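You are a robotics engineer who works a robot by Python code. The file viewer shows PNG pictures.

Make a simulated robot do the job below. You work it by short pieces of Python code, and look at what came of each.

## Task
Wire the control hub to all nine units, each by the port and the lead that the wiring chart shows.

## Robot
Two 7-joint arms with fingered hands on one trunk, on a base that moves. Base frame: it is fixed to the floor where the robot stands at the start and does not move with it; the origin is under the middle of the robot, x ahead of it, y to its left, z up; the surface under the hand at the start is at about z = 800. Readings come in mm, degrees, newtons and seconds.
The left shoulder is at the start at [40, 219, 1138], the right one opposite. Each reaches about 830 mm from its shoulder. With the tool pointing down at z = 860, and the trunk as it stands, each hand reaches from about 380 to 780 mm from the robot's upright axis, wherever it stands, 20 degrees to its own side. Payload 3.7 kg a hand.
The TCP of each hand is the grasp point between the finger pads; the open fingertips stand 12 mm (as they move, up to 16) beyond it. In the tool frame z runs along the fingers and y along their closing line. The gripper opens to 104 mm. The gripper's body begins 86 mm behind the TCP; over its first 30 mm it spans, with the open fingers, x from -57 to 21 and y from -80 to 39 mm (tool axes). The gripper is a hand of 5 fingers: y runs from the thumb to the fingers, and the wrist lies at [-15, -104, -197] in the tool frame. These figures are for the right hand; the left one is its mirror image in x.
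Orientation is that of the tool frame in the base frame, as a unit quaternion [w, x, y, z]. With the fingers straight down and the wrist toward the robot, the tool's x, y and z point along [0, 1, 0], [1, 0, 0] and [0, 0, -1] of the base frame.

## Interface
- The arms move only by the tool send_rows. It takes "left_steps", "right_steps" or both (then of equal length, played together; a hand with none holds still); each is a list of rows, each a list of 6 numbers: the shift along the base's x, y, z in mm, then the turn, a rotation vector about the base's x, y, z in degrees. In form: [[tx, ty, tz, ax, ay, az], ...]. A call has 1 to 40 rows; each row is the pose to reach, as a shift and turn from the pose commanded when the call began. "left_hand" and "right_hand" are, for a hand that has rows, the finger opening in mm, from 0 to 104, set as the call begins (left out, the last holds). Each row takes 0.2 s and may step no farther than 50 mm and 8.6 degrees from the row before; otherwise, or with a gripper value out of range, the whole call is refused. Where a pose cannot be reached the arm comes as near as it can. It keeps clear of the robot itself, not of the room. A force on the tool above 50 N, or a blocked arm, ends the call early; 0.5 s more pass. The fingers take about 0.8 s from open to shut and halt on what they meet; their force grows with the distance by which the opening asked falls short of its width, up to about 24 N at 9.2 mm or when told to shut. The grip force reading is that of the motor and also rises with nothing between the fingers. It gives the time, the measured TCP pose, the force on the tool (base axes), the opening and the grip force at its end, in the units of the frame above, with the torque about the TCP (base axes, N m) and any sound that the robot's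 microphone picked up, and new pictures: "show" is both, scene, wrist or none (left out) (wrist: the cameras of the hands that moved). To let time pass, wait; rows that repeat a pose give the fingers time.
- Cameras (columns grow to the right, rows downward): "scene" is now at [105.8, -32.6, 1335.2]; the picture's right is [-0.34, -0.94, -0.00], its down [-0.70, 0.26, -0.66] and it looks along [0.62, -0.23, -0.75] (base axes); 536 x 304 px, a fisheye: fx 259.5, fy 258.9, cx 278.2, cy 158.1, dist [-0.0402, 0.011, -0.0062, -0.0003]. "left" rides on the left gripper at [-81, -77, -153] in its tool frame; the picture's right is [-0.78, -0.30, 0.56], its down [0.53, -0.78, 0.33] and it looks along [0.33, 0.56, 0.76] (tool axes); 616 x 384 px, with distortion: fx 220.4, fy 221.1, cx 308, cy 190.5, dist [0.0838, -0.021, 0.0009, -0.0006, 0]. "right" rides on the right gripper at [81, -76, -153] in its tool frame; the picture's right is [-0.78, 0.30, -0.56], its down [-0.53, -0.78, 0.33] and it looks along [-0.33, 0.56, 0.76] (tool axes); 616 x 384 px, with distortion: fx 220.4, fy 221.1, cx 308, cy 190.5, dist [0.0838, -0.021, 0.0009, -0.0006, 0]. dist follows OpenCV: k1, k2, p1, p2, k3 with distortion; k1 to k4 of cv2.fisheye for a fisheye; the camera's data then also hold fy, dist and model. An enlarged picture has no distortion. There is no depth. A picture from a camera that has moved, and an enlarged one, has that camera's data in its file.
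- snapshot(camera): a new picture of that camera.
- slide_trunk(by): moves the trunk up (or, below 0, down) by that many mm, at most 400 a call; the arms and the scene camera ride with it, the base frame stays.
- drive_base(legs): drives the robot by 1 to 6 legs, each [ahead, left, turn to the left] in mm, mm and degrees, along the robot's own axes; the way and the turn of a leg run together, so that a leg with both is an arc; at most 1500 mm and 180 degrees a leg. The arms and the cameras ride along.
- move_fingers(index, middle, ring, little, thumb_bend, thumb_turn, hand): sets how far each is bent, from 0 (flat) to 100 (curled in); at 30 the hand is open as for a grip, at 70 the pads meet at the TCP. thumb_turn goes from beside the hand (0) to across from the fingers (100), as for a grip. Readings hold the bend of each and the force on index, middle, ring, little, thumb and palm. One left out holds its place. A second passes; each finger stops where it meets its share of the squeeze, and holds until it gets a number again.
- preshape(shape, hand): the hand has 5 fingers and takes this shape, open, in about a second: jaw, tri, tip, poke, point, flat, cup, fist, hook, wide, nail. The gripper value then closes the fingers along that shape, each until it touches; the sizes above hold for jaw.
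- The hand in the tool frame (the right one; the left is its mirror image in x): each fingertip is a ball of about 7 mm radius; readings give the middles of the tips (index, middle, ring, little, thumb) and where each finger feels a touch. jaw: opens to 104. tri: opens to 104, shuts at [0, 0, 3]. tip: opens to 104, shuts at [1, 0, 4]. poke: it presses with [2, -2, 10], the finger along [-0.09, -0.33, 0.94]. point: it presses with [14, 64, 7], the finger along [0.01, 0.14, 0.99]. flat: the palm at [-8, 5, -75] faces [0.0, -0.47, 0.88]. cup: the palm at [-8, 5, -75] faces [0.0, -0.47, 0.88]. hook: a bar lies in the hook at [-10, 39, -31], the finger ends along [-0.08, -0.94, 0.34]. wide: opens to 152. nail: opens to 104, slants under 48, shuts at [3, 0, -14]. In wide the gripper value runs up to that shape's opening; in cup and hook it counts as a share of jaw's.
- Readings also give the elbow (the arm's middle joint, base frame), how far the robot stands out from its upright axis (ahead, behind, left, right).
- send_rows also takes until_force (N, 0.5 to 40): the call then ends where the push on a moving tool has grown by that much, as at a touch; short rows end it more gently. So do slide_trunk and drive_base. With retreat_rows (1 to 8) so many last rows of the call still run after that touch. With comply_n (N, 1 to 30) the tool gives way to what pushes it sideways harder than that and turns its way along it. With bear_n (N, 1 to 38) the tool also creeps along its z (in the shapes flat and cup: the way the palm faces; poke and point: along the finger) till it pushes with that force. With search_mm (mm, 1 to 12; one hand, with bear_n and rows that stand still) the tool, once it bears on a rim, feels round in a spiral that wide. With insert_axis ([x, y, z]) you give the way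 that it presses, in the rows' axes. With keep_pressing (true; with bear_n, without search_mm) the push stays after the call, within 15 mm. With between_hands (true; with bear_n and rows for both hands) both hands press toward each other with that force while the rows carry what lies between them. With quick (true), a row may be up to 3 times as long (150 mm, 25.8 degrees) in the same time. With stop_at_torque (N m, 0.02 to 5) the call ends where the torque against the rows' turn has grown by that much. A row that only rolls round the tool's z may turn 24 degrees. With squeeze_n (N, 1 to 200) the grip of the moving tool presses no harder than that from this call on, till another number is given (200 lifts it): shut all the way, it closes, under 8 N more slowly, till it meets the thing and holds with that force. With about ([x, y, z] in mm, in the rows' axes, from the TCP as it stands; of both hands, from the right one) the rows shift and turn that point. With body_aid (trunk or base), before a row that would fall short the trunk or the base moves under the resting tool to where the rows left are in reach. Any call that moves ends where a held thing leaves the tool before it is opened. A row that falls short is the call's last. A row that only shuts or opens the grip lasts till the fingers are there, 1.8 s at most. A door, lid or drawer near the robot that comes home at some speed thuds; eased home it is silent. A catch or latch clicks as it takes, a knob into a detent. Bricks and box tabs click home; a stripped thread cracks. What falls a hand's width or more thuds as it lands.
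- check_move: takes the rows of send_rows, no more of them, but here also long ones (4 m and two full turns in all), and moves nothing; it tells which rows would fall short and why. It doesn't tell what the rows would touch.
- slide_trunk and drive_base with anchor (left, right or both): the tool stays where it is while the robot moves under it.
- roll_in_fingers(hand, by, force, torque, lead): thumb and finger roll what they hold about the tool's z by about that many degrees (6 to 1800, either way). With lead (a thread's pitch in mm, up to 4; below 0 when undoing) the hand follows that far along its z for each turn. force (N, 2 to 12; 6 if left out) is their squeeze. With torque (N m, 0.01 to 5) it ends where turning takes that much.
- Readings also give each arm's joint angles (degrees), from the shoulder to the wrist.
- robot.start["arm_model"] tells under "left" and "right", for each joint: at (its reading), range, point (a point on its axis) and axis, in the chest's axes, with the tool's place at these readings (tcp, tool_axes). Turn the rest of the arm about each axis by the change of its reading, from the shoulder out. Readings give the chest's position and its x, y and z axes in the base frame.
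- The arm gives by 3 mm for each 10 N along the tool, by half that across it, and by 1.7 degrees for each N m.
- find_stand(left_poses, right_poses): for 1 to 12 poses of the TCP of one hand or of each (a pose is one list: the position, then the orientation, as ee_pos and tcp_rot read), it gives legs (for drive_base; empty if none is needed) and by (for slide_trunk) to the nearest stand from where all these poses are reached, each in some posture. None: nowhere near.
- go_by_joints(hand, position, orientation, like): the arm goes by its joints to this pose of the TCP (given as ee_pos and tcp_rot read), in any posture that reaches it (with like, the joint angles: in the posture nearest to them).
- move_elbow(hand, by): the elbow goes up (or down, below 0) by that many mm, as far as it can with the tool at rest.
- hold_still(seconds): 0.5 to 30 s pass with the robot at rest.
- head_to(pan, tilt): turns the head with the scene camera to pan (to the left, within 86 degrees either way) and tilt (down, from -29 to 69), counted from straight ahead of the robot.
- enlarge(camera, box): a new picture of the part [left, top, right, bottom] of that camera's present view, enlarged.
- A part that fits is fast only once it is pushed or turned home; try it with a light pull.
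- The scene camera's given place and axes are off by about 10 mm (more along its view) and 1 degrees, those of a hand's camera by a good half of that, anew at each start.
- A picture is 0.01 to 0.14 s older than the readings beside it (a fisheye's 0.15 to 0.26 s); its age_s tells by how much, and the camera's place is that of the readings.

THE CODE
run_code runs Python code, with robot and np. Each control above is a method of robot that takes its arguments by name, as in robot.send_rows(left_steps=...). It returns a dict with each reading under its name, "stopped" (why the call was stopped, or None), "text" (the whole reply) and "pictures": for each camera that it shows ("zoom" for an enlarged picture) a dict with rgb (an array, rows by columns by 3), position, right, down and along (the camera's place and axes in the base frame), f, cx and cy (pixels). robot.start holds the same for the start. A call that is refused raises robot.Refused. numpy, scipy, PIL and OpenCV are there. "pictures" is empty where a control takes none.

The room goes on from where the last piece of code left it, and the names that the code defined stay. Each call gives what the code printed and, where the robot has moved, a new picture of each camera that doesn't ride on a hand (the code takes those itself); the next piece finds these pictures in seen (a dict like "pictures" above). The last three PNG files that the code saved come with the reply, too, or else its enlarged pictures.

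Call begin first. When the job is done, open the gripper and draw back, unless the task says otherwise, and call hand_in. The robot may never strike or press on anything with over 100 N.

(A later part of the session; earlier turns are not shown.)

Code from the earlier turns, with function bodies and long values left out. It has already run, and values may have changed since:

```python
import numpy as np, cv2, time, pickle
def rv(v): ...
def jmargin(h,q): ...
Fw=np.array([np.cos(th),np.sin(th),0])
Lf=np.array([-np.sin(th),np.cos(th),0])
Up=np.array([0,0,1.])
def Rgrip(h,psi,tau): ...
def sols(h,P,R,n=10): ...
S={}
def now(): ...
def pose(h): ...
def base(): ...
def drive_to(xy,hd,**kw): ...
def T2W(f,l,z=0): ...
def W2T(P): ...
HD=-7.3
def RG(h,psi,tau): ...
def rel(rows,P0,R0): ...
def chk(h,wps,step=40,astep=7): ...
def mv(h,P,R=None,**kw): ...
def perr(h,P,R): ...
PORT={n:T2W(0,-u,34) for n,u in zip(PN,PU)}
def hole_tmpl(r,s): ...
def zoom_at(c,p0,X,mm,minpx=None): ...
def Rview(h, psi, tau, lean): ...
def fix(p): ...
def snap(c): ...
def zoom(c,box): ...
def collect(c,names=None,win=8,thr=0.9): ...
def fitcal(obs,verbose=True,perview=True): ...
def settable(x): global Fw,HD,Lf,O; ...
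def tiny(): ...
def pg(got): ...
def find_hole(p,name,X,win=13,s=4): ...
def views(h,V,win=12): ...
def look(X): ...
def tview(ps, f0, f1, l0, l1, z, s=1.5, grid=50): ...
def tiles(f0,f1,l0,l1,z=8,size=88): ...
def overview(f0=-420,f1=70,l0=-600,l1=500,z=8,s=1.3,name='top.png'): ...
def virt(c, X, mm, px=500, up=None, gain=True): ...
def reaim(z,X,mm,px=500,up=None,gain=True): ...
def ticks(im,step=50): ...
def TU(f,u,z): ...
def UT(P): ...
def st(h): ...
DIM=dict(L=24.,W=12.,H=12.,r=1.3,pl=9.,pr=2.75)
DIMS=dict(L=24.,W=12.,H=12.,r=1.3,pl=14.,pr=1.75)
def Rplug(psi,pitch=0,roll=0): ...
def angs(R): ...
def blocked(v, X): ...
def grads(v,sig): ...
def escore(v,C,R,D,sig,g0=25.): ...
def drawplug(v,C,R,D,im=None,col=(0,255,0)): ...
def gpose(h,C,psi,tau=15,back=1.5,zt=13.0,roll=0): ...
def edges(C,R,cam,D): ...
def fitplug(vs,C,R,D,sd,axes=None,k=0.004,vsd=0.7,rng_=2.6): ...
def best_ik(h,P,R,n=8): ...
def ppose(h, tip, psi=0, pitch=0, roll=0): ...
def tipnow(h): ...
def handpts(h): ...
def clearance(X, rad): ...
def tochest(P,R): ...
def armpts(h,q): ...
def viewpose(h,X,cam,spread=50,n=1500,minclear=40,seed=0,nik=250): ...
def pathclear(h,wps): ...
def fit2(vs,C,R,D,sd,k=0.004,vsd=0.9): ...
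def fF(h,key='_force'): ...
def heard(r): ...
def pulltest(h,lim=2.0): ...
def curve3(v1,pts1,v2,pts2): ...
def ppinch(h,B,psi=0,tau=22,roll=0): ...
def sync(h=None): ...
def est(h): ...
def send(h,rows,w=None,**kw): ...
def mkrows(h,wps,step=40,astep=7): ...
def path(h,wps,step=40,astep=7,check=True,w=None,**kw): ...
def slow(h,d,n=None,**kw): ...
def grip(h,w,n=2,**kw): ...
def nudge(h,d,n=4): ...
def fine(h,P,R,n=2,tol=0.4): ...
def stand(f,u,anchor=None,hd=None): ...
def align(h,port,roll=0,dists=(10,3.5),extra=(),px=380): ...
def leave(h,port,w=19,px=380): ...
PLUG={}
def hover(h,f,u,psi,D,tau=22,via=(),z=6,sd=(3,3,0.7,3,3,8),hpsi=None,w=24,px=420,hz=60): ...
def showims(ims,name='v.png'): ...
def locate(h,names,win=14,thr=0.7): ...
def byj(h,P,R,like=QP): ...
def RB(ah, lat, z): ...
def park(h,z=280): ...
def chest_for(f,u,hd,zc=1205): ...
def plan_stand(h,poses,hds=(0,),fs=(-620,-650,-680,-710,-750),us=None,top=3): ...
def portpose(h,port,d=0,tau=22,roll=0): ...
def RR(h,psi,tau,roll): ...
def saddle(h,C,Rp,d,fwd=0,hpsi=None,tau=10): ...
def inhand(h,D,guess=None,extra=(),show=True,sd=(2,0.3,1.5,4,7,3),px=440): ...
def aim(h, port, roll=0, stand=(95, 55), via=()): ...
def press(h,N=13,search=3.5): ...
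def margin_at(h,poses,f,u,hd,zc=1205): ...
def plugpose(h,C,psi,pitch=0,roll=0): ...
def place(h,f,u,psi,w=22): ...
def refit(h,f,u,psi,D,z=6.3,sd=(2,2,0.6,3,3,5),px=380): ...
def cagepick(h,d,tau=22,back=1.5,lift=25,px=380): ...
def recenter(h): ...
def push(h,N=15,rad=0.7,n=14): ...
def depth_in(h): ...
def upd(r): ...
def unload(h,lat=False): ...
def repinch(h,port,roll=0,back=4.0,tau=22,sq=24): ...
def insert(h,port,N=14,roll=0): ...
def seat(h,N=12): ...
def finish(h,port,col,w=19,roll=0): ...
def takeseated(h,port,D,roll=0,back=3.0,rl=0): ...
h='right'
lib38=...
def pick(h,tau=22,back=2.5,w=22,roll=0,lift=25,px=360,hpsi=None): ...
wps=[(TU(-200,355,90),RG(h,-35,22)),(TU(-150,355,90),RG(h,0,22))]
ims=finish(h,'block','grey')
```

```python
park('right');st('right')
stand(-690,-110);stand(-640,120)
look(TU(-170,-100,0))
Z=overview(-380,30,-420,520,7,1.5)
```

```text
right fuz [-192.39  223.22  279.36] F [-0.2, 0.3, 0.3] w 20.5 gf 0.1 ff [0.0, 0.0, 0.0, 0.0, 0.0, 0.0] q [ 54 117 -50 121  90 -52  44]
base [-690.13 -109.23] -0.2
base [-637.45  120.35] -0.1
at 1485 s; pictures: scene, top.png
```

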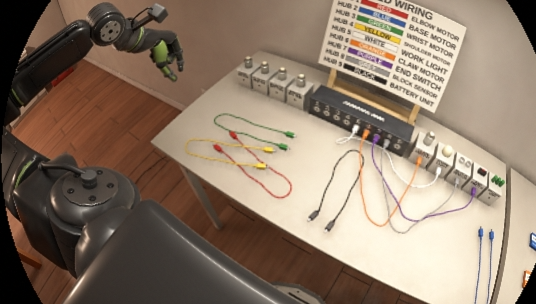

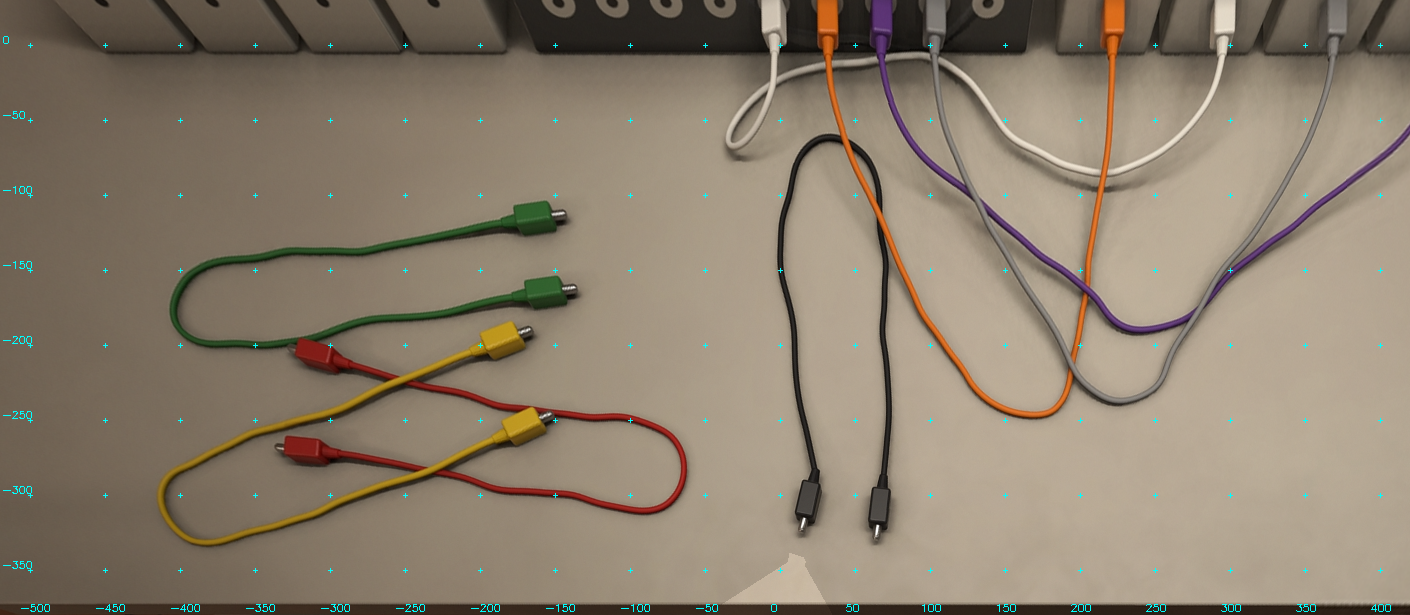

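```python
h='left'
stand(-635,110)
ims=hover(h,-115,-165,-84,DIM,z=6.3,sd=(3,3,0.7,3,3,6),px=360)
ims+=pick(h)
ims+=aim(h,'wrist',stand=(80,50),via=[(TU(-110,-185,50),RG(h,-45,22))])
ims+=align(h,'wrist',dists=(11,3.5),px=360);st(h)
ims=ims[:2]+ims[-1:]+finish(h,'wrist','green');showims(ims)
```

```text
base [-641.27  109.97] -0.2
plug at [-116.27 -163.35    4.36] [-85.6    0.58   1.36] [0.58] clear (56, 650)
left fuz [-115.81 -190.54   73.16] F [-1.0, -0.2, 0.1] w 24.9 gf 0.1 ff [0.1, 0.0, 0.0, 0.1, 0.1, 0.1] q [ 44  67 -58 100  62 -40  48]
down at z 12.7 [0.2 0.8 0.4]
width 7.9 [23.4, 0.0, 0.0, 0.1, 23.4, 0.0]
in hand: pinch [-1.6 -0.1  4.2] angles [-77.6   4.6   2.1] tip [-111.2 -141.7   33. ] [0.69] depth -1.1 
holes {'base': [-0.6, 1.0], 'shoulder': [-0.6, 0.9], 'elbow': [-0.7, 0.7], 'wrist': [-0.8, 0.3], 'h1': [-1.0, -0.3], 'h2': [-0.9, -0.6]}
holes {'base': [-1.6, 2.6], 'shoulder': [-1.5, 2.5], 'elbow': [-1.5, 2.1], 'wrist': [-1.5, 1.7], 'h1': [-1.6, 1.2], 'h2': [-1.5, 0.9]}
shift [-1.15  1.03]
left fuz [ -53.6  -214.08   44.36] F [0.5, 0.4, -0.6] w 7.9 gf 23.6 ff [22.1, 0.1, 0.1, 0.0, 22.0, 0.0] q [ 46  34 -50  82  13 -97 117]
in hand: pinch [-4.5 -0.1  4.2] angles [-8.5 -4.   6.9] tip [ -26.5 -211.1   35. ] [0.57] depth -0.2 
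in hand: pinch [-2.6  0.3  3.2] angles [-0.2 -0.   6.6] tip [ -14.6 -213.2   37.3] [0.61] depth +1.1 
in hand: pinch [-1.3  0.2  3.4] angles [-0.1  0.2  7. ] tip [  -5.7 -213.5   36.1] [0.5] depth -0.4 
tip minus port [-4.65 -0.19 -0.24]
left fuz [ -30.28 -212.93   42.66] F [-0.1, 0.4, -0.3] w 7.9 gf 23.4 ff [22.1, 0.0, 0.0, 0.0, 22.0, 0.0] q [ 48  29 -49  75   9 -98 124]
first touch, depth 2.7 [-2.9 -1.8 -0.9]
press:  [] went [ 2.91 -3.1  -1.4 ] of 6.3 F [-11.8  -0.1   0.6] t 17.2 grip 21.1
unload [-0.6  2.3 -0.6]
depth 4.3
push 14 None [] went [ 5.82 -1.51 -0.18] F [-14.7   1.5   0.4]
unload [-1.   3.  -0.4] depth 4.4
push 14 None [] went [ 1.99 -2.3  -0.5 ] F [-13.6   3.    2.3]
unload [ 0.5  2.3 -1. ] depth 5.7
in hand: pinch [-0.3 -0.3  6.1] angles [-2.1 -2.7  2.5] tip [   3.8 -215.5   33.1] [0.45] depth -0.1 
free plug [-2.08 -1.48 -0.39] [-3.37 -0.85  3.27] [0.43]
[22.2, 0.0, 0.1, 0.0, 22.6, 0.1] [ 0.7 -0.5  0.3]
push 14 None [] went [ 0.9  -1.57 -0.55] F [-13.8  -0.6   0.4]
unload [1.1 1.  0.2] depth 5.0
   >> 1558.8 heard: snap
push 14 None ['heard: snap'] went [ 6.16 -1.87 -0.46] F [-14.1   1.    0.5]
home: [ -17.57 -215.58   38.26] [-10.3   3.5   0.8]
pull [5.  1.9 0. ] at [ -20.21 -214.82   38.96]
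rest [ 0.6 -0.1  0.1]
seated? [ 1.17 -2.04  0.95] [-0.84 -5.25  1.7 ] [0.41] []
DONE 9
at 1576 s; pictures: scene
```

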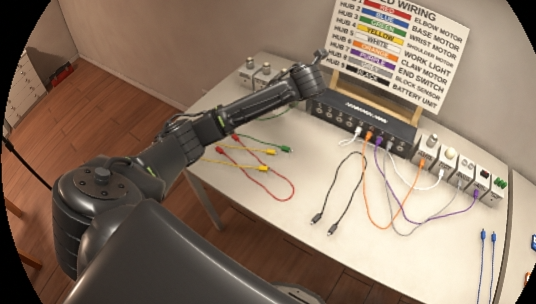

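```python
showims(ims[-3:])
path(h,[(TU(-140,-250,170),RG(h,-25,20)),(TU(-280,-400,260),RG(h,-65,15))]);now();st(h)
Z=overview(-380,30,-100,520,7,1.5)
```

```text
left fuz [-280.54 -398.66  258.66] F [-0.3, 0.3, 1.3] w 20.0 gf 0.1 ff [0.0, 0.0, 0.0, 0.0, 0.0, 0.0] q [ 37 123 -50 114 108 -33  29]
at 1579 s; pictures: scene, v.png, top.png
```

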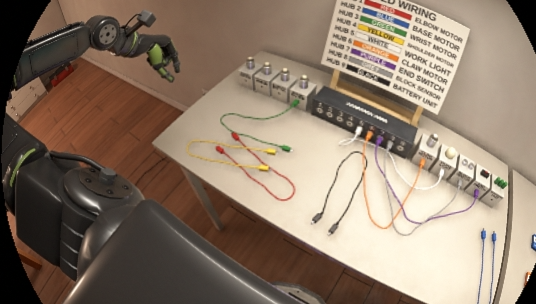

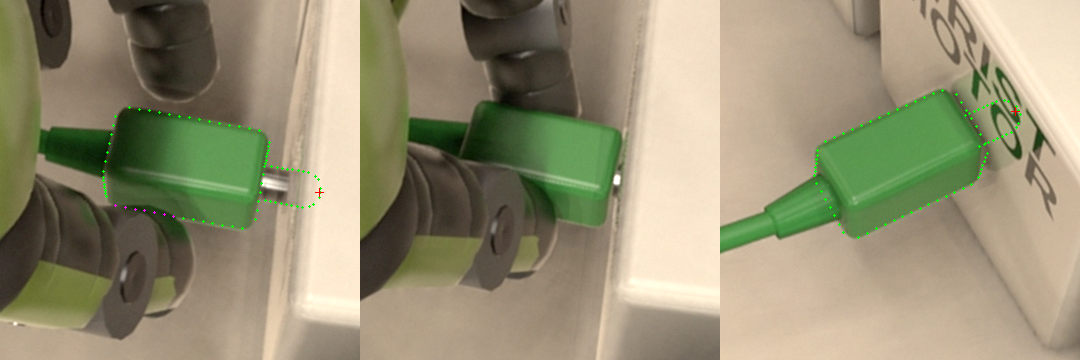

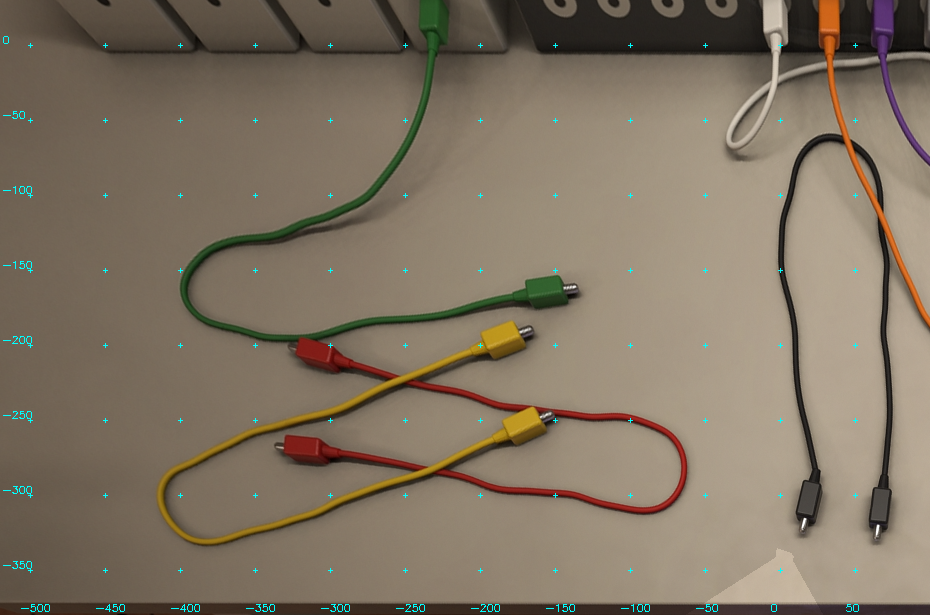

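```python
stand(-635,230)
ims=hover(h,-164,-157,-84,DIM,z=6.0,sd=(3,3,0.7,3,3,6),px=360)
ims+=pick(h,w=19,back=1.0)
ims2=aim(h,'h3',stand=(80,50),via=[(TU(-145,-105,50),RG(h,-45,22))])
ims2+=align(h,'h3',dists=(11,3.5),px=360);st(h)
ims2=finish(h,'h3','green');showims(ims+ims2[-2:])
```

```text
base [-629.7   228.81] -0.1
plug at [-165.84 -155.68    6.27] [-84.69  -0.07   0.92] [0.57] clear (56, 751)
left fuz [-167.69 -181.68   72.96] F [-0.2, 0.2, -0.1] w 23.3 gf 0.2 ff [0.1, 0.0, 0.0, 0.0, 0.0, 0.1] q [ 24  83 -43  97  91 -30  19]
down at z 12.7 [-0.1  0.   0.1]
width 9.2 [22.4, 0.0, 0.0, 0.0, 22.4, 0.0]
in hand: pinch [-2.9  0.5  5.3] angles [-86.8  -0.2   2.6] tip [-164.3 -133.4   29.6] [0.7] depth +1.1 
holes {'h1': [-1.4, -0.5], 'h2': [-1.3, -0.7], 'h3': [-1.3, -0.9], 'h4': [-1.3, -1.2]}
holes {'h1': [-0.0, 0.6], 'h2': [0.1, 0.4], 'h3': [0.2, 0.2], 'h4': [0.2, 0.1]}
shift [-0.6  -0.29]
left fuz [-50.63 -68.99  45.26] F [0.4, 0.5, 0.6] w 8.8 gf 23.6 ff [22.3, 0.0, 0.0, 0.1, 22.0, 0.1] q [  41   25  -42   83    0 -104  123]
in hand: pinch [-1.7 -0.4  3.3] angles [-1.5  0.2  2.3] tip [-26.3 -68.6  39.7] [0.69] depth -0.5 
in hand: pinch [-2.8 -0.8  4. ] angles [1.8 0.  3. ] tip [-11.9 -68.2  35.5] [0.66] depth -0.8 
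in hand: pinch [-3.8 -0.6  4.3] angles [1.2 0.5 3.1] tip [ -5.3 -68.5  35.7] [0.63] depth -0.9 
tip minus port [-2.85 -0.54 -0.26]
left fuz [-30.13 -65.86  43.46] F [-0.5, -0.4, 0.3] w 8.9 gf 23.9 ff [21.7, 0.0, 0.0, 0.0, 21.7, 0.0] q [  45   24  -43   77    1 -102  122]
first touch, depth 4.7 [-1.7 -1.4 -1. ]
push 14 None [] went [ 5.72 -1.06 -0.3 ] F [-14.6  -2.8  -0.2]
unload [-0.3 -1.2 -2.8] depth 7.1
push 14 None [] went [ 5.49 -2.88  1.9 ] F [-12.1  -1.6   0. ]
unload [-0.3 -1.1 -3.2] depth 9.8
in hand: pinch [-2.3 -0.2  3.9] angles [ 2.5 -6.1  3.5] tip [  6.8 -67.9  34.5] [0.41] depth +0.5 
free plug [ 0.11  1.03 -1.52] [-0.1  -0.11  4.6 ] [0.45]
[22.7, 0.0, 0.0, 0.0, 20.4, 0.0] [-0.4 -2.5  0.3]
   >> 1633.4 heard: snap
push 14 None ['heard: snap'] went [ 3.17 -1.06  0.01] F [-14.1  -1.1   0. ]
home: [-17.   -67.23  40.56] [-10.8  -1.7   1. ]
pull [ 2.7 -2.3 -0.3] at [-19.45 -66.59  38.66]
rest [ 1.2 -0.1 -0.1]
seated? [ 1.81  1.14 -0.05] [-2.11  3.06 -0.05] [0.38] []
DONE 10
at 1650 s; pictures: scene, v.png
```

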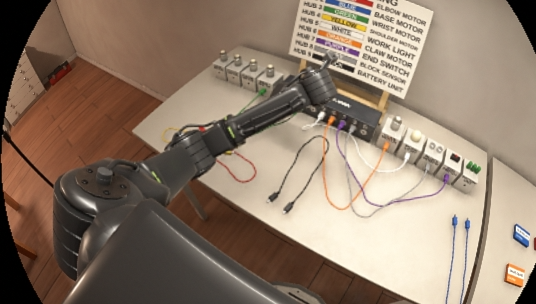

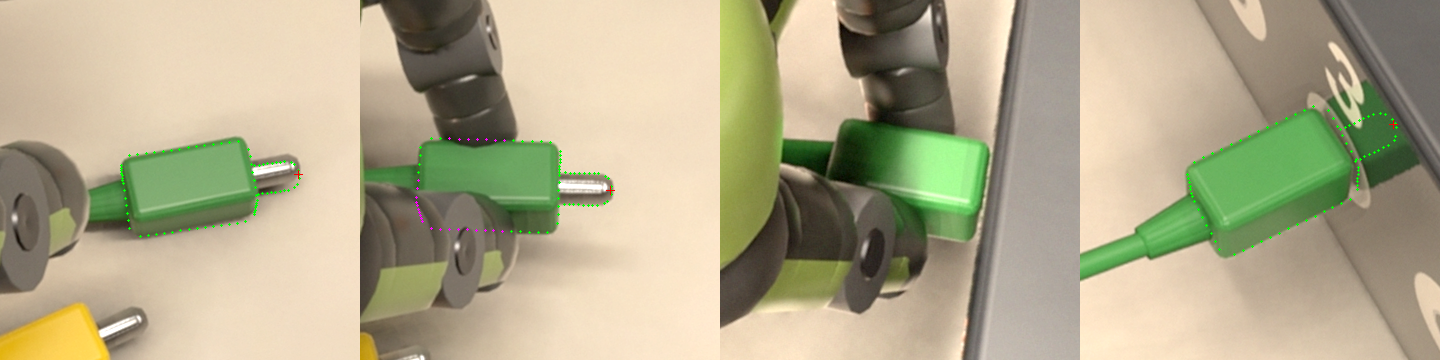

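```python
path(h,[(TU(-140,-110,170),RG(h,-25,20)),(TU(-280,-260,260),RG(h,-65,15))]);now()
stand(-635,0);st(h);look(TU(-170,-200,0))
Z=overview(-380,30,-100,520,7,1.5)
```

```text
base [-636.19    2.17] -0.1
left fuz [-283.9  -489.97  258.36] F [-0.3, 0.3, 0.6] w 18.3 gf 0.1 ff [0.0, 0.0, 0.0, 0.0, 0.0, 0.0] q [-16  61  55 118  70 -94  32]
at 1657 s; pictures: scene, top.png
```

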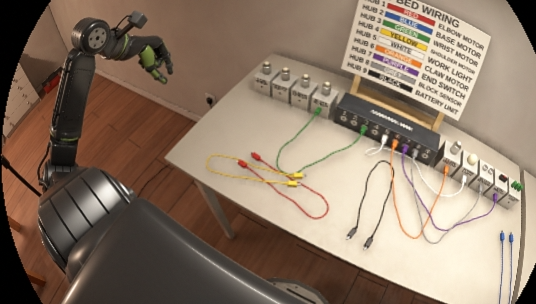

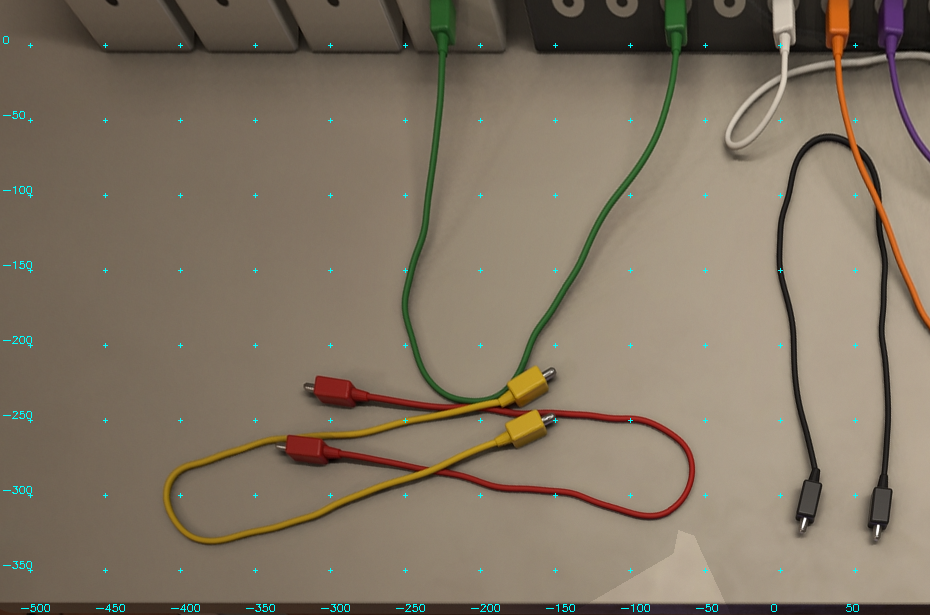

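```python
stand(-680,60)
byj(h,TU(-240,-220,200),RG(h,-65,18),like=[40,55,-55,110,40,-60,70]);st(h)
ims=hover(h,-227,-168,-62,DIM,z=6.3,sd=(3,3,1.0,4,4,6),px=480)
C,Rp,D=PLUG[h]
saddle(h,C,Rp,Fw*20-Lf*50,fwd=0)
T=UT(C);R=RG(h,-65,22);mv(h,TU(T[0]+10,T[1]+20,80),R,w=24,step=15);now()
p=snap(h);z=zoom_at(h,p,TU(T[0]+10,T[1]+40,6),70);ims.append(tview([z],-290,-150,70,210,6,3.4,20));showims(ims)
```

```text
base [-680.52   57.73] 0.2
left fuz [-240.33 -220.82  200.96] F [0.0, 0.4, 0.8] w 18.3 gf 0.0 ff [0.0, 0.0, 0.0, 0.1, 0.0, 0.0] q [ 44  73 -39 132  52 -78  83]
plug at [-227.81 -168.37    7.62] [-60.73   5.07   3.1 ] [0.6] clear (56, 563)
left fuz [-238.81 -188.72   70.96] F [0.2, -0.1, 0.5] w 22.3 gf 0.2 ff [0.1, 0.1, 0.1, 0.0, 0.0, 0.1] q [ 28  65 -49 127  24 -67  97]
saddle at [ 0.26 -2.1  -2.41] True [0.9, 0.0, 0.1, 0.1, 0.8, 0.0]
None [-208.   -119.88   14.66] [ 0.3 -0.5 -0.1]
at 1676 s; pictures: scene, v.png
```

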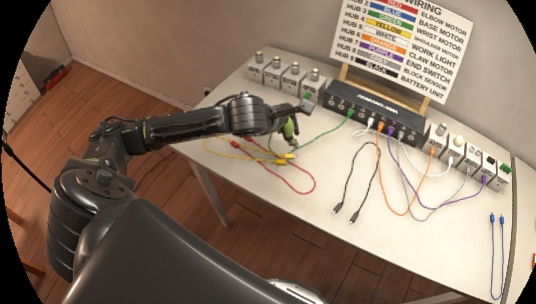

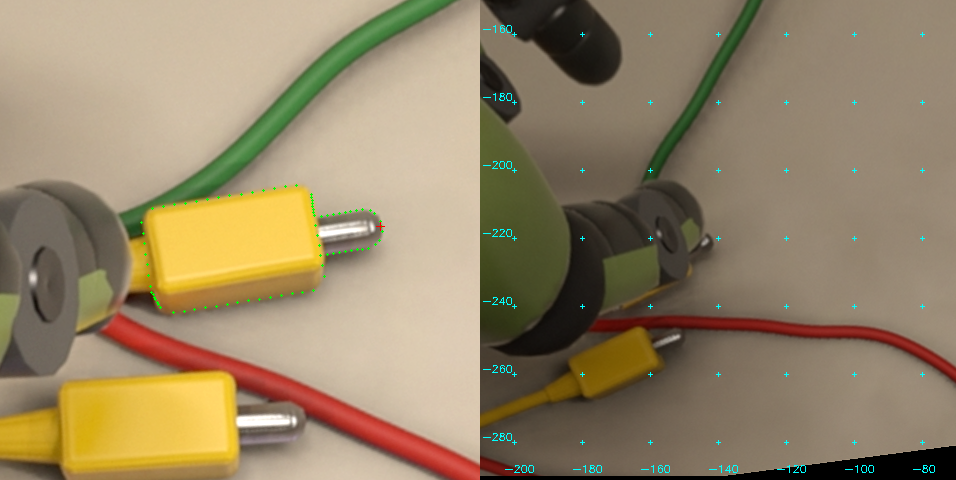

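```python
mv(h,TU(-235,-290,110),RG(h,-75,22),step=20);now()
p=snap(h);zs=[zoom_at(h,p,TU(-245,u,6),60) for u in (-160,-240)]
mv(h,TU(-270,-420,110),RG(h,-75,22),step=25);now()
p=snap(h);zs+=[zoom_at(h,p,TU(-270,u,6),70) for u in (-300,-380)]
im=tview(zs[:2],-320,-180,110,290,5,3.2,20);im2=tview(zs[2:],-340,-200,250,430,5,3.2,20)
showims([np.clip(255*(np.hstack([im2,im])/190.)**0.8,0,255).astype(np.uint8)])
```

```text
at 1681 s; pictures: scene, v.png
```

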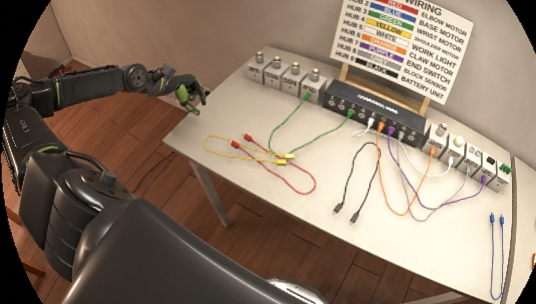

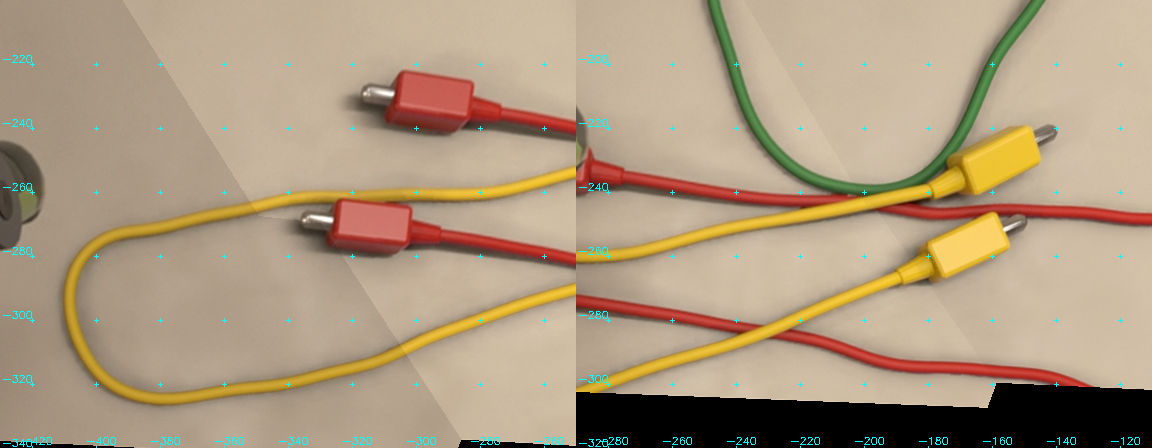

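```python
lib39=r'''
def highdrag(h,d,dpsi=0,z=17.3,sq=8,tau=12,w=19,back=0):
    C,Rp,D=PLUG[h];psi=angs(Rp)[0]
    P,R=gpose(h,C,psi,tau,back,z)
    mv(h,P+Up*20,R,step=12,w=w);r=mv(h,P,R,step=3,until_force=3.5);print('at',UT(pose(h)[0]))
    grip(h,0,n=6,squeeze_n=sq);print('width',S[h+'_width'],S[h+'_finger forces'])
    r=mv(h,est(h)[0]+d,rv([0,0,dpsi])@R,step=5,astep=3,until_force=4.5);print(UT(pose(h)[0]),S[h+'_finger forces'])
    grip(h,w+3,n=4,squeeze_n=24);slow(h,Up*22,n=5)
    return UT(C+d),psi+dpsi
'''
open('lib39.py','w').write(lib39); exec(lib39)
ims=hover(h,-230,-160,-62,DIM,z=6.5,sd=(3,3,1.0,4,4,6),px=360)
T,psi=highdrag(h,Fw*22-Lf*48)
ims+=hover(h,T[0],T[1],psi,DIM,z=6.0,sd=(3.5,3.5,0.7,3,3,7),px=460)
showims(ims)
```

```text
plug at [-230.31 -159.41    5.45] [-64.92  -0.79  -2.08] [0.52] clear (56, 555)
left fuz [-240.65 -181.81   73.36] F [0.1, -0.2, -0.6] w 22.5 gf 0.0 ff [0.0, 0.0, 0.0, 0.0, 0.0, 0.0] q [ 27  64 -48 128  24 -68  97]
at [-230.38 -157.89   16.76]
width 11.6 [4.3, 0.0, 0.1, 0.0, 4.3, 0.0]
[-209.43 -109.79   16.76] [4.5, 0.0, 0.0, 0.1, 5.0, 0.1]
plug at [-209.72 -113.05    5.53] [-68.87   0.36  -1.26] [0.6] clear (43, 505)
left fuz [-217.77 -134.6    72.66] F [-0.6, -0.3, 0.8] w 24.8 gf 0.0 ff [0.0, 0.1, 0.1, 0.1, 0.0, 0.1] q [ 30  53 -48 124  22 -74  92]
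at 1698 s; pictures: scene, v.png
```

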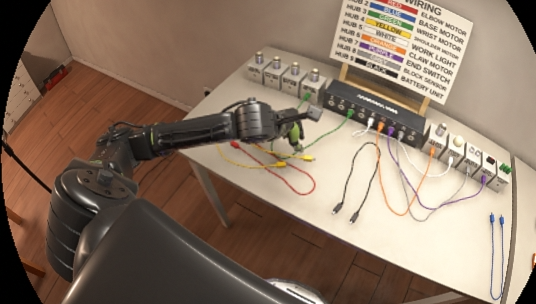

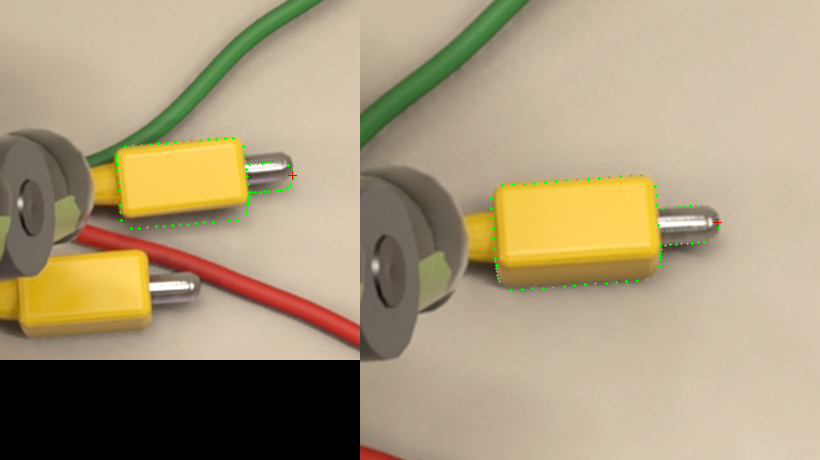

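```python
lib40=open('lib38.py').read().replace("    print('down at z'","    if z<14.3: slow(h,[0,0,-0.9],n=1);z=UT(pose(h)[0])[2]\n    print('down at z'")
open('lib40.py','w').write(lib40); exec(lib40)
ims=pick(h)
wps=[(TU(-200,-150,110),RG(h,-65,22)),(TU(-165,-300,150),RG(h,-30,22)),(TU(-140,-355,90),RG(h,-10,22))]
print(chk(h,wps));r=path(h,wps,step=15,astep=5,until_force=4);st(h)
stand(-635,-10,anchor='left')
ims+=aim(h,'shoulder',stand=(80,50))
ims+=align(h,'shoulder',dists=(11,3.5),px=360);st(h)
ims2=finish(h,'shoulder','yellow');showims(ims[:1]+ims[-1:]+ims2[-2:])
```

```text
down at z 12.9 [-0.7 -0.2  2.9]
width 7.4 [23.1, 0.1, 0.0, 0.0, 24.7, 0.1]
in hand: pinch [0.1 0.2 4.2] angles [-70.5  -0.7   0.1] tip [-204.2  -93.5   29.1] [0.71] depth +1.1 
every row is in reach
left fuz [-140.56 -355.02   90.26] F [0.0, 0.7, 0.5] w 8.3 gf 10.6 ff [10.2, 0.0, 0.0, 0.0, 10.3, 0.1] q [ 37  52 -39  99  19 -92 114]
base [-632.88   -8.2 ] -0.0
holes {'base': [-1.5, -0.7], 'shoulder': [-1.6, -0.6], 'elbow': [-1.6, -0.9]}
holes {'base': [-3.6, 0.5], 'shoulder': [-3.5, 0.2], 'elbow': [-3.4, -0.3]}
shift [-2.53 -0.29]
left fuz [ -50.69 -356.63   46.56] F [0.3, 0.5, -0.2] w 8.3 gf 11.0 ff [10.2, 0.0, 0.0, 0.0, 10.2, 0.0] q [ 44  34 -46  83   9 -99 125]
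in hand: pinch [-1.  -1.3  3.3] angles [ 2.5  1.5 -2.7] tip [ -26.  -357.7   40.7] [0.57] depth -2.1 
in hand: pinch [-2.4 -0.9  2.9] angles [-0.  -0.3 -3.3] tip [ -14.  -354.1   35.8] [0.53] depth -0.6 
in hand: pinch [-0.9 -1.3  3.4] angles [ 0.   0.  -0.7] tip [  -7.5 -355.2   35.6] [0.48] depth -1.3 
tip minus port [-4.96 -0.48 -0.56]
left fuz [ -31.79 -354.45   42.66] F [0.6, -0.4, 0.1] w 8.3 gf 11.1 ff [10.2, 0.1, 0.1, 0.0, 10.2, 0.0] q [ 46  32 -47  77   9 -96 122]
first touch, depth 4.2 [-2.6 -0.3  0. ]
push 14 None [] went [ 5.86 -2.78  0.9 ] F [-14.1  -0.5   1.4]
unload [ 0.3  2.  -1.4] depth 6.5
push 14 None [] went [ 5.54 -2.24  0.35] F [-14.4   1.7   0.4]
unload [ 1.4  1.9 -2.5] depth 5.9
in hand: pinch [-1.8 -1.2  3.2] angles [ 0.7 -3.   0. ] tip [   4.3 -355.    36.4] [0.44] depth +0.1 
free plug [-4.61  0.58 -0.13] [-0.03 -1.74  1.05] [0.43]
[23.8, 0.1, 0.1, 0.0, 23.9, 0.1] [-0.1  0.1  0.4]
push 14 None [] went [ 4.08 -2.7  -1.04] F [-14.6   0.4   0.5]
unload [ 0.   2.2 -0.4] depth 5.3
   >> 1764.6 heard: snap
push 14 None ['heard: snap'] went [ 9.   -1.85 -0.48] F [-12.    1.4   1.3]
home: [ -16.86 -354.9    39.26] [-12.    0.2  -0.4]
pull [ 2.6 -0.6 -0.9] at [ -18.69 -354.02   39.26]
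rest [ 1.  -0.2 -0.2]
seated? [ 2.04  0.8  -0.04] [0.11 2.29 3.47] [0.4] []
DONE 11
at 1781 s; pictures: scene, v.png
```

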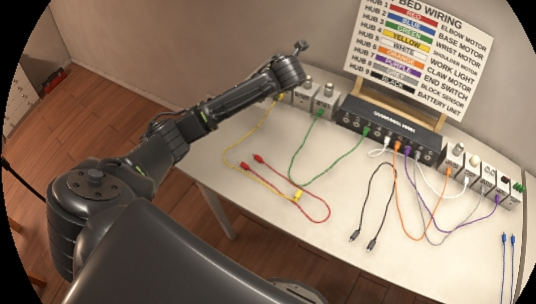

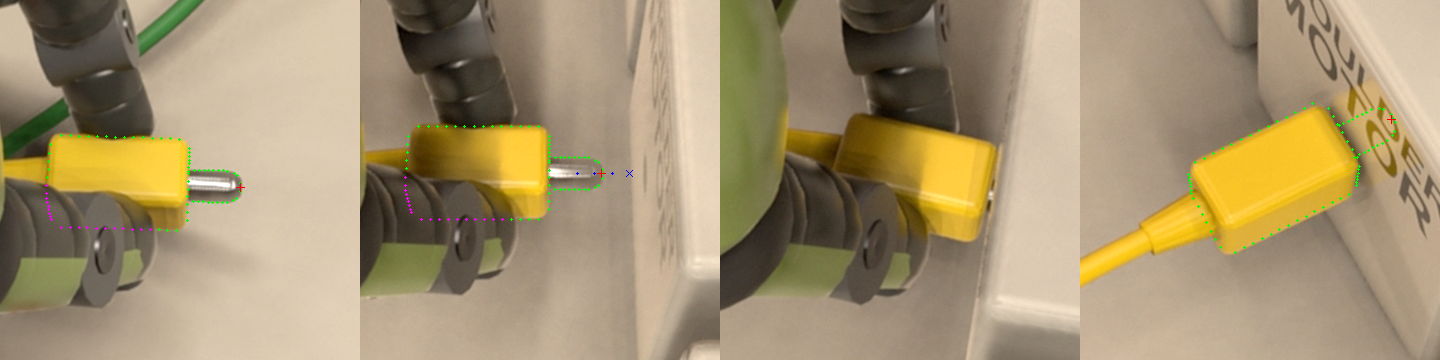

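```python
lib41=r'''
def push(h,N=15,rad=0.6,n=14):
    P0=UT(est(h)[0]);comp=(-Lf*2.0 if h=='left' else Lf*1.0)-Up*0.5
    rows=[np.r_[rad*min(1,i/2)*(np.cos(i*1.1)*Lf+np.sin(i*1.1)*Up)*(i<n-1)+comp*min(1,(i+1)/4),0,0,0] for i in range(n)]
    r=send(h,rows,bear_n=N,insert_axis=Fw.tolist())
    print('push',N,r['stopped'],'went',UT(pose(h)[0])-P0,'F',fF(h))
    r2=send(h,[np.r_[-comp,0,0,0]]) if False else None
    PUSHED[h]=comp
    return bool(heard(r)) and 'snap' in heard(r)[0]
PUSHED={}
def unload(h,lat=False):
    r,F=nudge(h,np.zeros(3),n=3)
    for i in range(4):
        if abs(F[0])<1.3 and (not lat or np.abs(F[1:]).max()<1.5): break
        d=Fw*F[0]*0.5
        if h in PUSHED: d=d-PUSHED.pop(h)
        if lat: d=d+(-Lf*F[1]+Up*F[2])*0.3
        r,F=nudge(h,d,n=3)
    return F
'''
open('lib41.py','w').write(lib41); exec(lib41)
path(h,[(TU(-140,-390,170),RG(h,-25,20)),(TU(-280,-500,260),RG(h,-65,15))]);now();st(h)
Z=overview(-380,30,-100,520,7,1.5)
```

```text
left fuz [-279.31 -500.56  258.46] F [-1.1, 0.3, -0.5] w 19.8 gf 0.1 ff [0.1, 0.1, 0.0, 0.0, 0.0, 0.0] q [ 37 124 -49 118 104 -34  36]
at 1784 s; pictures: scene, top.png
```

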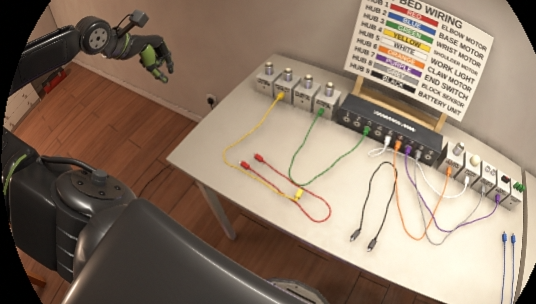

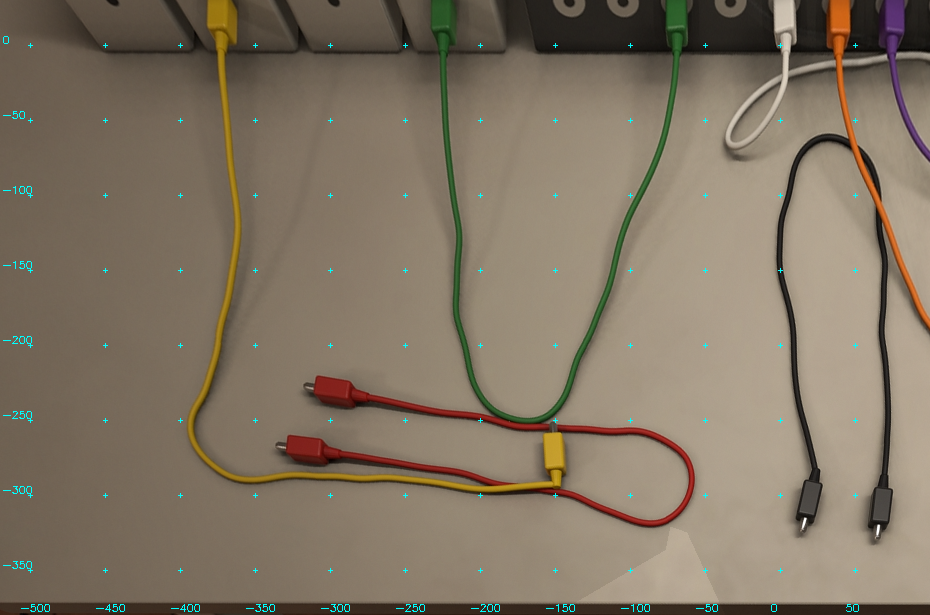

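```python
pk=gpose(h,TU(-271,-151,6),0,22);pk2=gpose(h,TU(-293,-151,6),0,22,zt=75)
out=plan_stand(h,[pk,pk2],hds=(0,),fs=(-700,-750,-800,-850),us=np.arange(100,400,50),top=2)
stand(out[0][2],out[0][3])
byj(h,TU(-270,-180,200),RG(h,-30,20),like=[20,70,-40,110,35,-80,120]);st(h)
ims=hover(h,-271,-151,0,DIM,z=6.8,sd=(3,3,1.0,4,5,6),px=400)
ims+=pick(h);st(h);showims(ims)
```

```text
30 -850 350 0 [[39, 46, -43, 69, 15, -75, 117], [39, 53, -40, 83, 20, -84, 116]]
29 -750 350 0 [[22, 61, -40, 95, 18, -79, 129], [20, 69, -35, 106, 25, -86, 129]]
base [-852.14  344.5 ] -0.2
left fuz [-270.33 -179.12  200.36] F [0.4, -0.1, 0.6] w 19.8 gf 0.1 ff [0.0, 0.1, 0.0, 0.1, 0.0, 0.1] q [ 54  64 -38  81  43 -75  75]
plug at [-272.92 -150.21    6.25] [3.16 0.31 2.29] [0.51] clear (56, 739)
left fuz [-295.18 -152.59   73.86] F [-1.1, -0.8, 0.4] w 24.3 gf 0.0 ff [0.0, 0.0, 0.1, 0.0, 0.0, 0.0] q [ 41  54 -41  84  21 -86 116]
down at z 12.2 [0.3 0.7 1.3]
width 10.3 [11.6, 0.1, 0.1, 0.0, 13.5, 0.0]
in hand: pinch [-2.4 -1.3  0.6] angles [ 1.3 -0.2  2.5] tip [-250.2 -150.2   31.5] [0.49] depth -2.0 
left fuz [-276.12 -148.82   34.86] F [-0.7, 0.6, 0.4] w 9.9 gf 10.4 ff [8.8, 0.0, 0.0, 0.1, 8.8, 0.0] q [ 43  48 -44  74  18 -83 118]
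at 1803 s; pictures: scene, v.png
```

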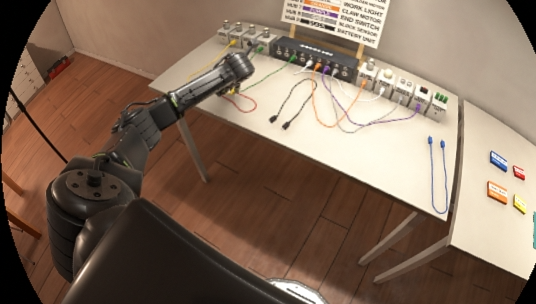

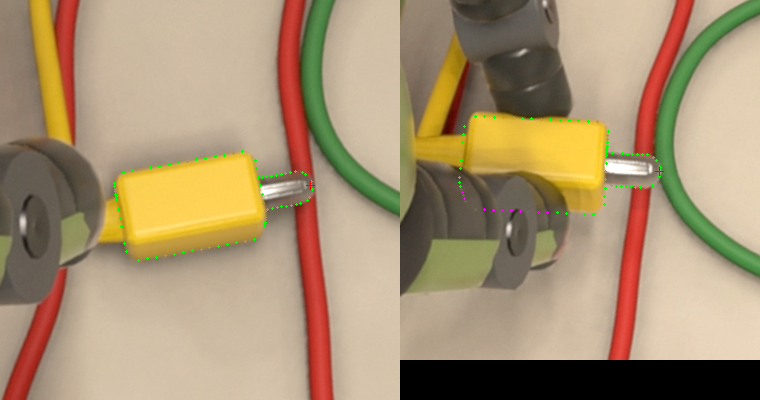

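```python
mv(h,TU(-275,-200,130),RG(h,-50,20),step=15,astep=5)
stand(-700,150,anchor='left');st(h)
wps=[(TU(-275,-290,280),RG(h,-70,18)),(TU(-260,-340,410),RG(h,-80,18)),(TU(-150,-260,420),RG(h,-75,18)),(TU(-120,-90,310),RG(h,-60,18)),(TU(-125,-50,170),RG(h,-40,20))]
print(chk(h,wps),pathclear(h,wps));r=path(h,wps,step=18,astep=5);st(h)
stand(-640,280,anchor='left');st(h)
look(TU(-170,-200,0));Z=overview(-380,30,-100,520,7,1.3)
```

```text
base [-699.48  150.9 ] -0.0
left fuz [-277.07 -199.87  129.96] F [0.4, 0.3, -0.3] w 11.0 gf 10.9 ff [9.3, 0.0, 0.0, 0.0, 9.3, 0.0] q [ 27  86 -42 131  38 -64 104]
every row is in reach (110, 516)
left fuz [-124.24  -52.08  169.36] F [-0.9, -0.1, 0.0] w 10.0 gf 11.0 ff [9.5, 0.0, 0.0, 0.0, 9.5, 0.1] q [-63 147  47 104  60 -63 138]
base [-644.12  279.95] -0.3
left fuz [-124.4   -53.77  170.06] F [-0.9, -0.1, -0.2] w 10.0 gf 10.5 ff [9.5, 0.0, 0.1, 0.0, 9.6, 0.0] q [-52 122  35 116  52 -59 128]
at 1827 s; pictures: scene, top.png
```

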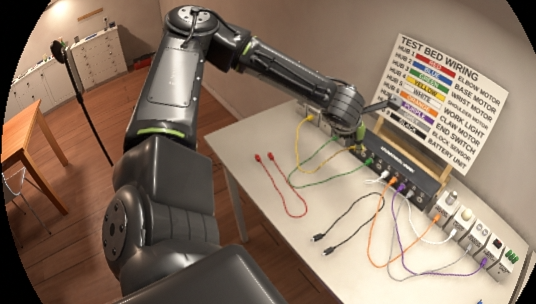

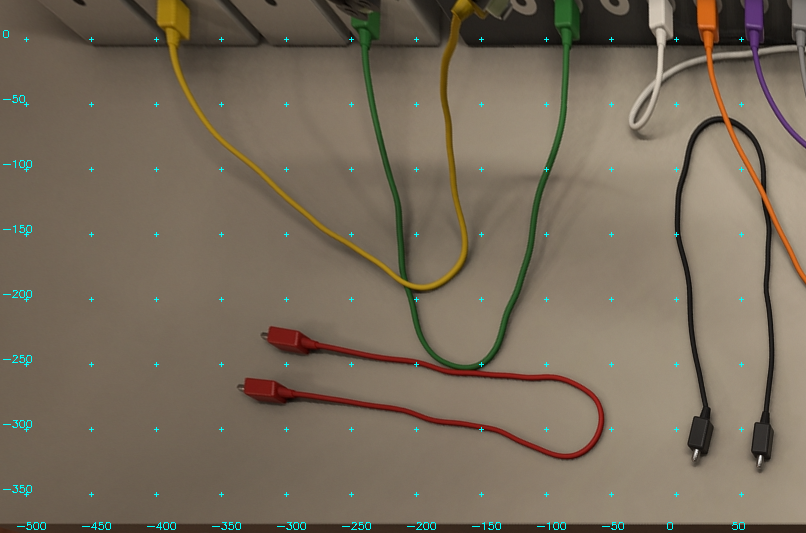

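```python
ims=aim(h,'h4',roll=3,stand=(85,55));print(UT(S['left_elbow']))
ims+=align(h,'h4',roll=3,dists=(11,3.5),px=360);st(h)
look(PORT['h4']);ims.append(virt('scene',PORT['h4']-Fw*20,55,420)['rgb']);ims.append(virt(h,PORT['h4']-Fw*20,50,420)['rgb']);showims(ims[1:])
```

```text
Traceback (most recent call last):
  File "code143", line 2, in <module>
    ims=aim(h,'h4',roll=3,stand=(85,55));print(UT(S['left_elbow']))
RuntimeError: left hand would fall short: row 8, 9, 10, 11 (row 8: joint 1, 2 at its end (1 is at the shoulder); short by 7.0 mm and 2.0 degrees; another posture of the arm reaches the last pose; with body_aid the robot looks for a place from which the rows are in reach)
at 1827 s; pictures: scene
```

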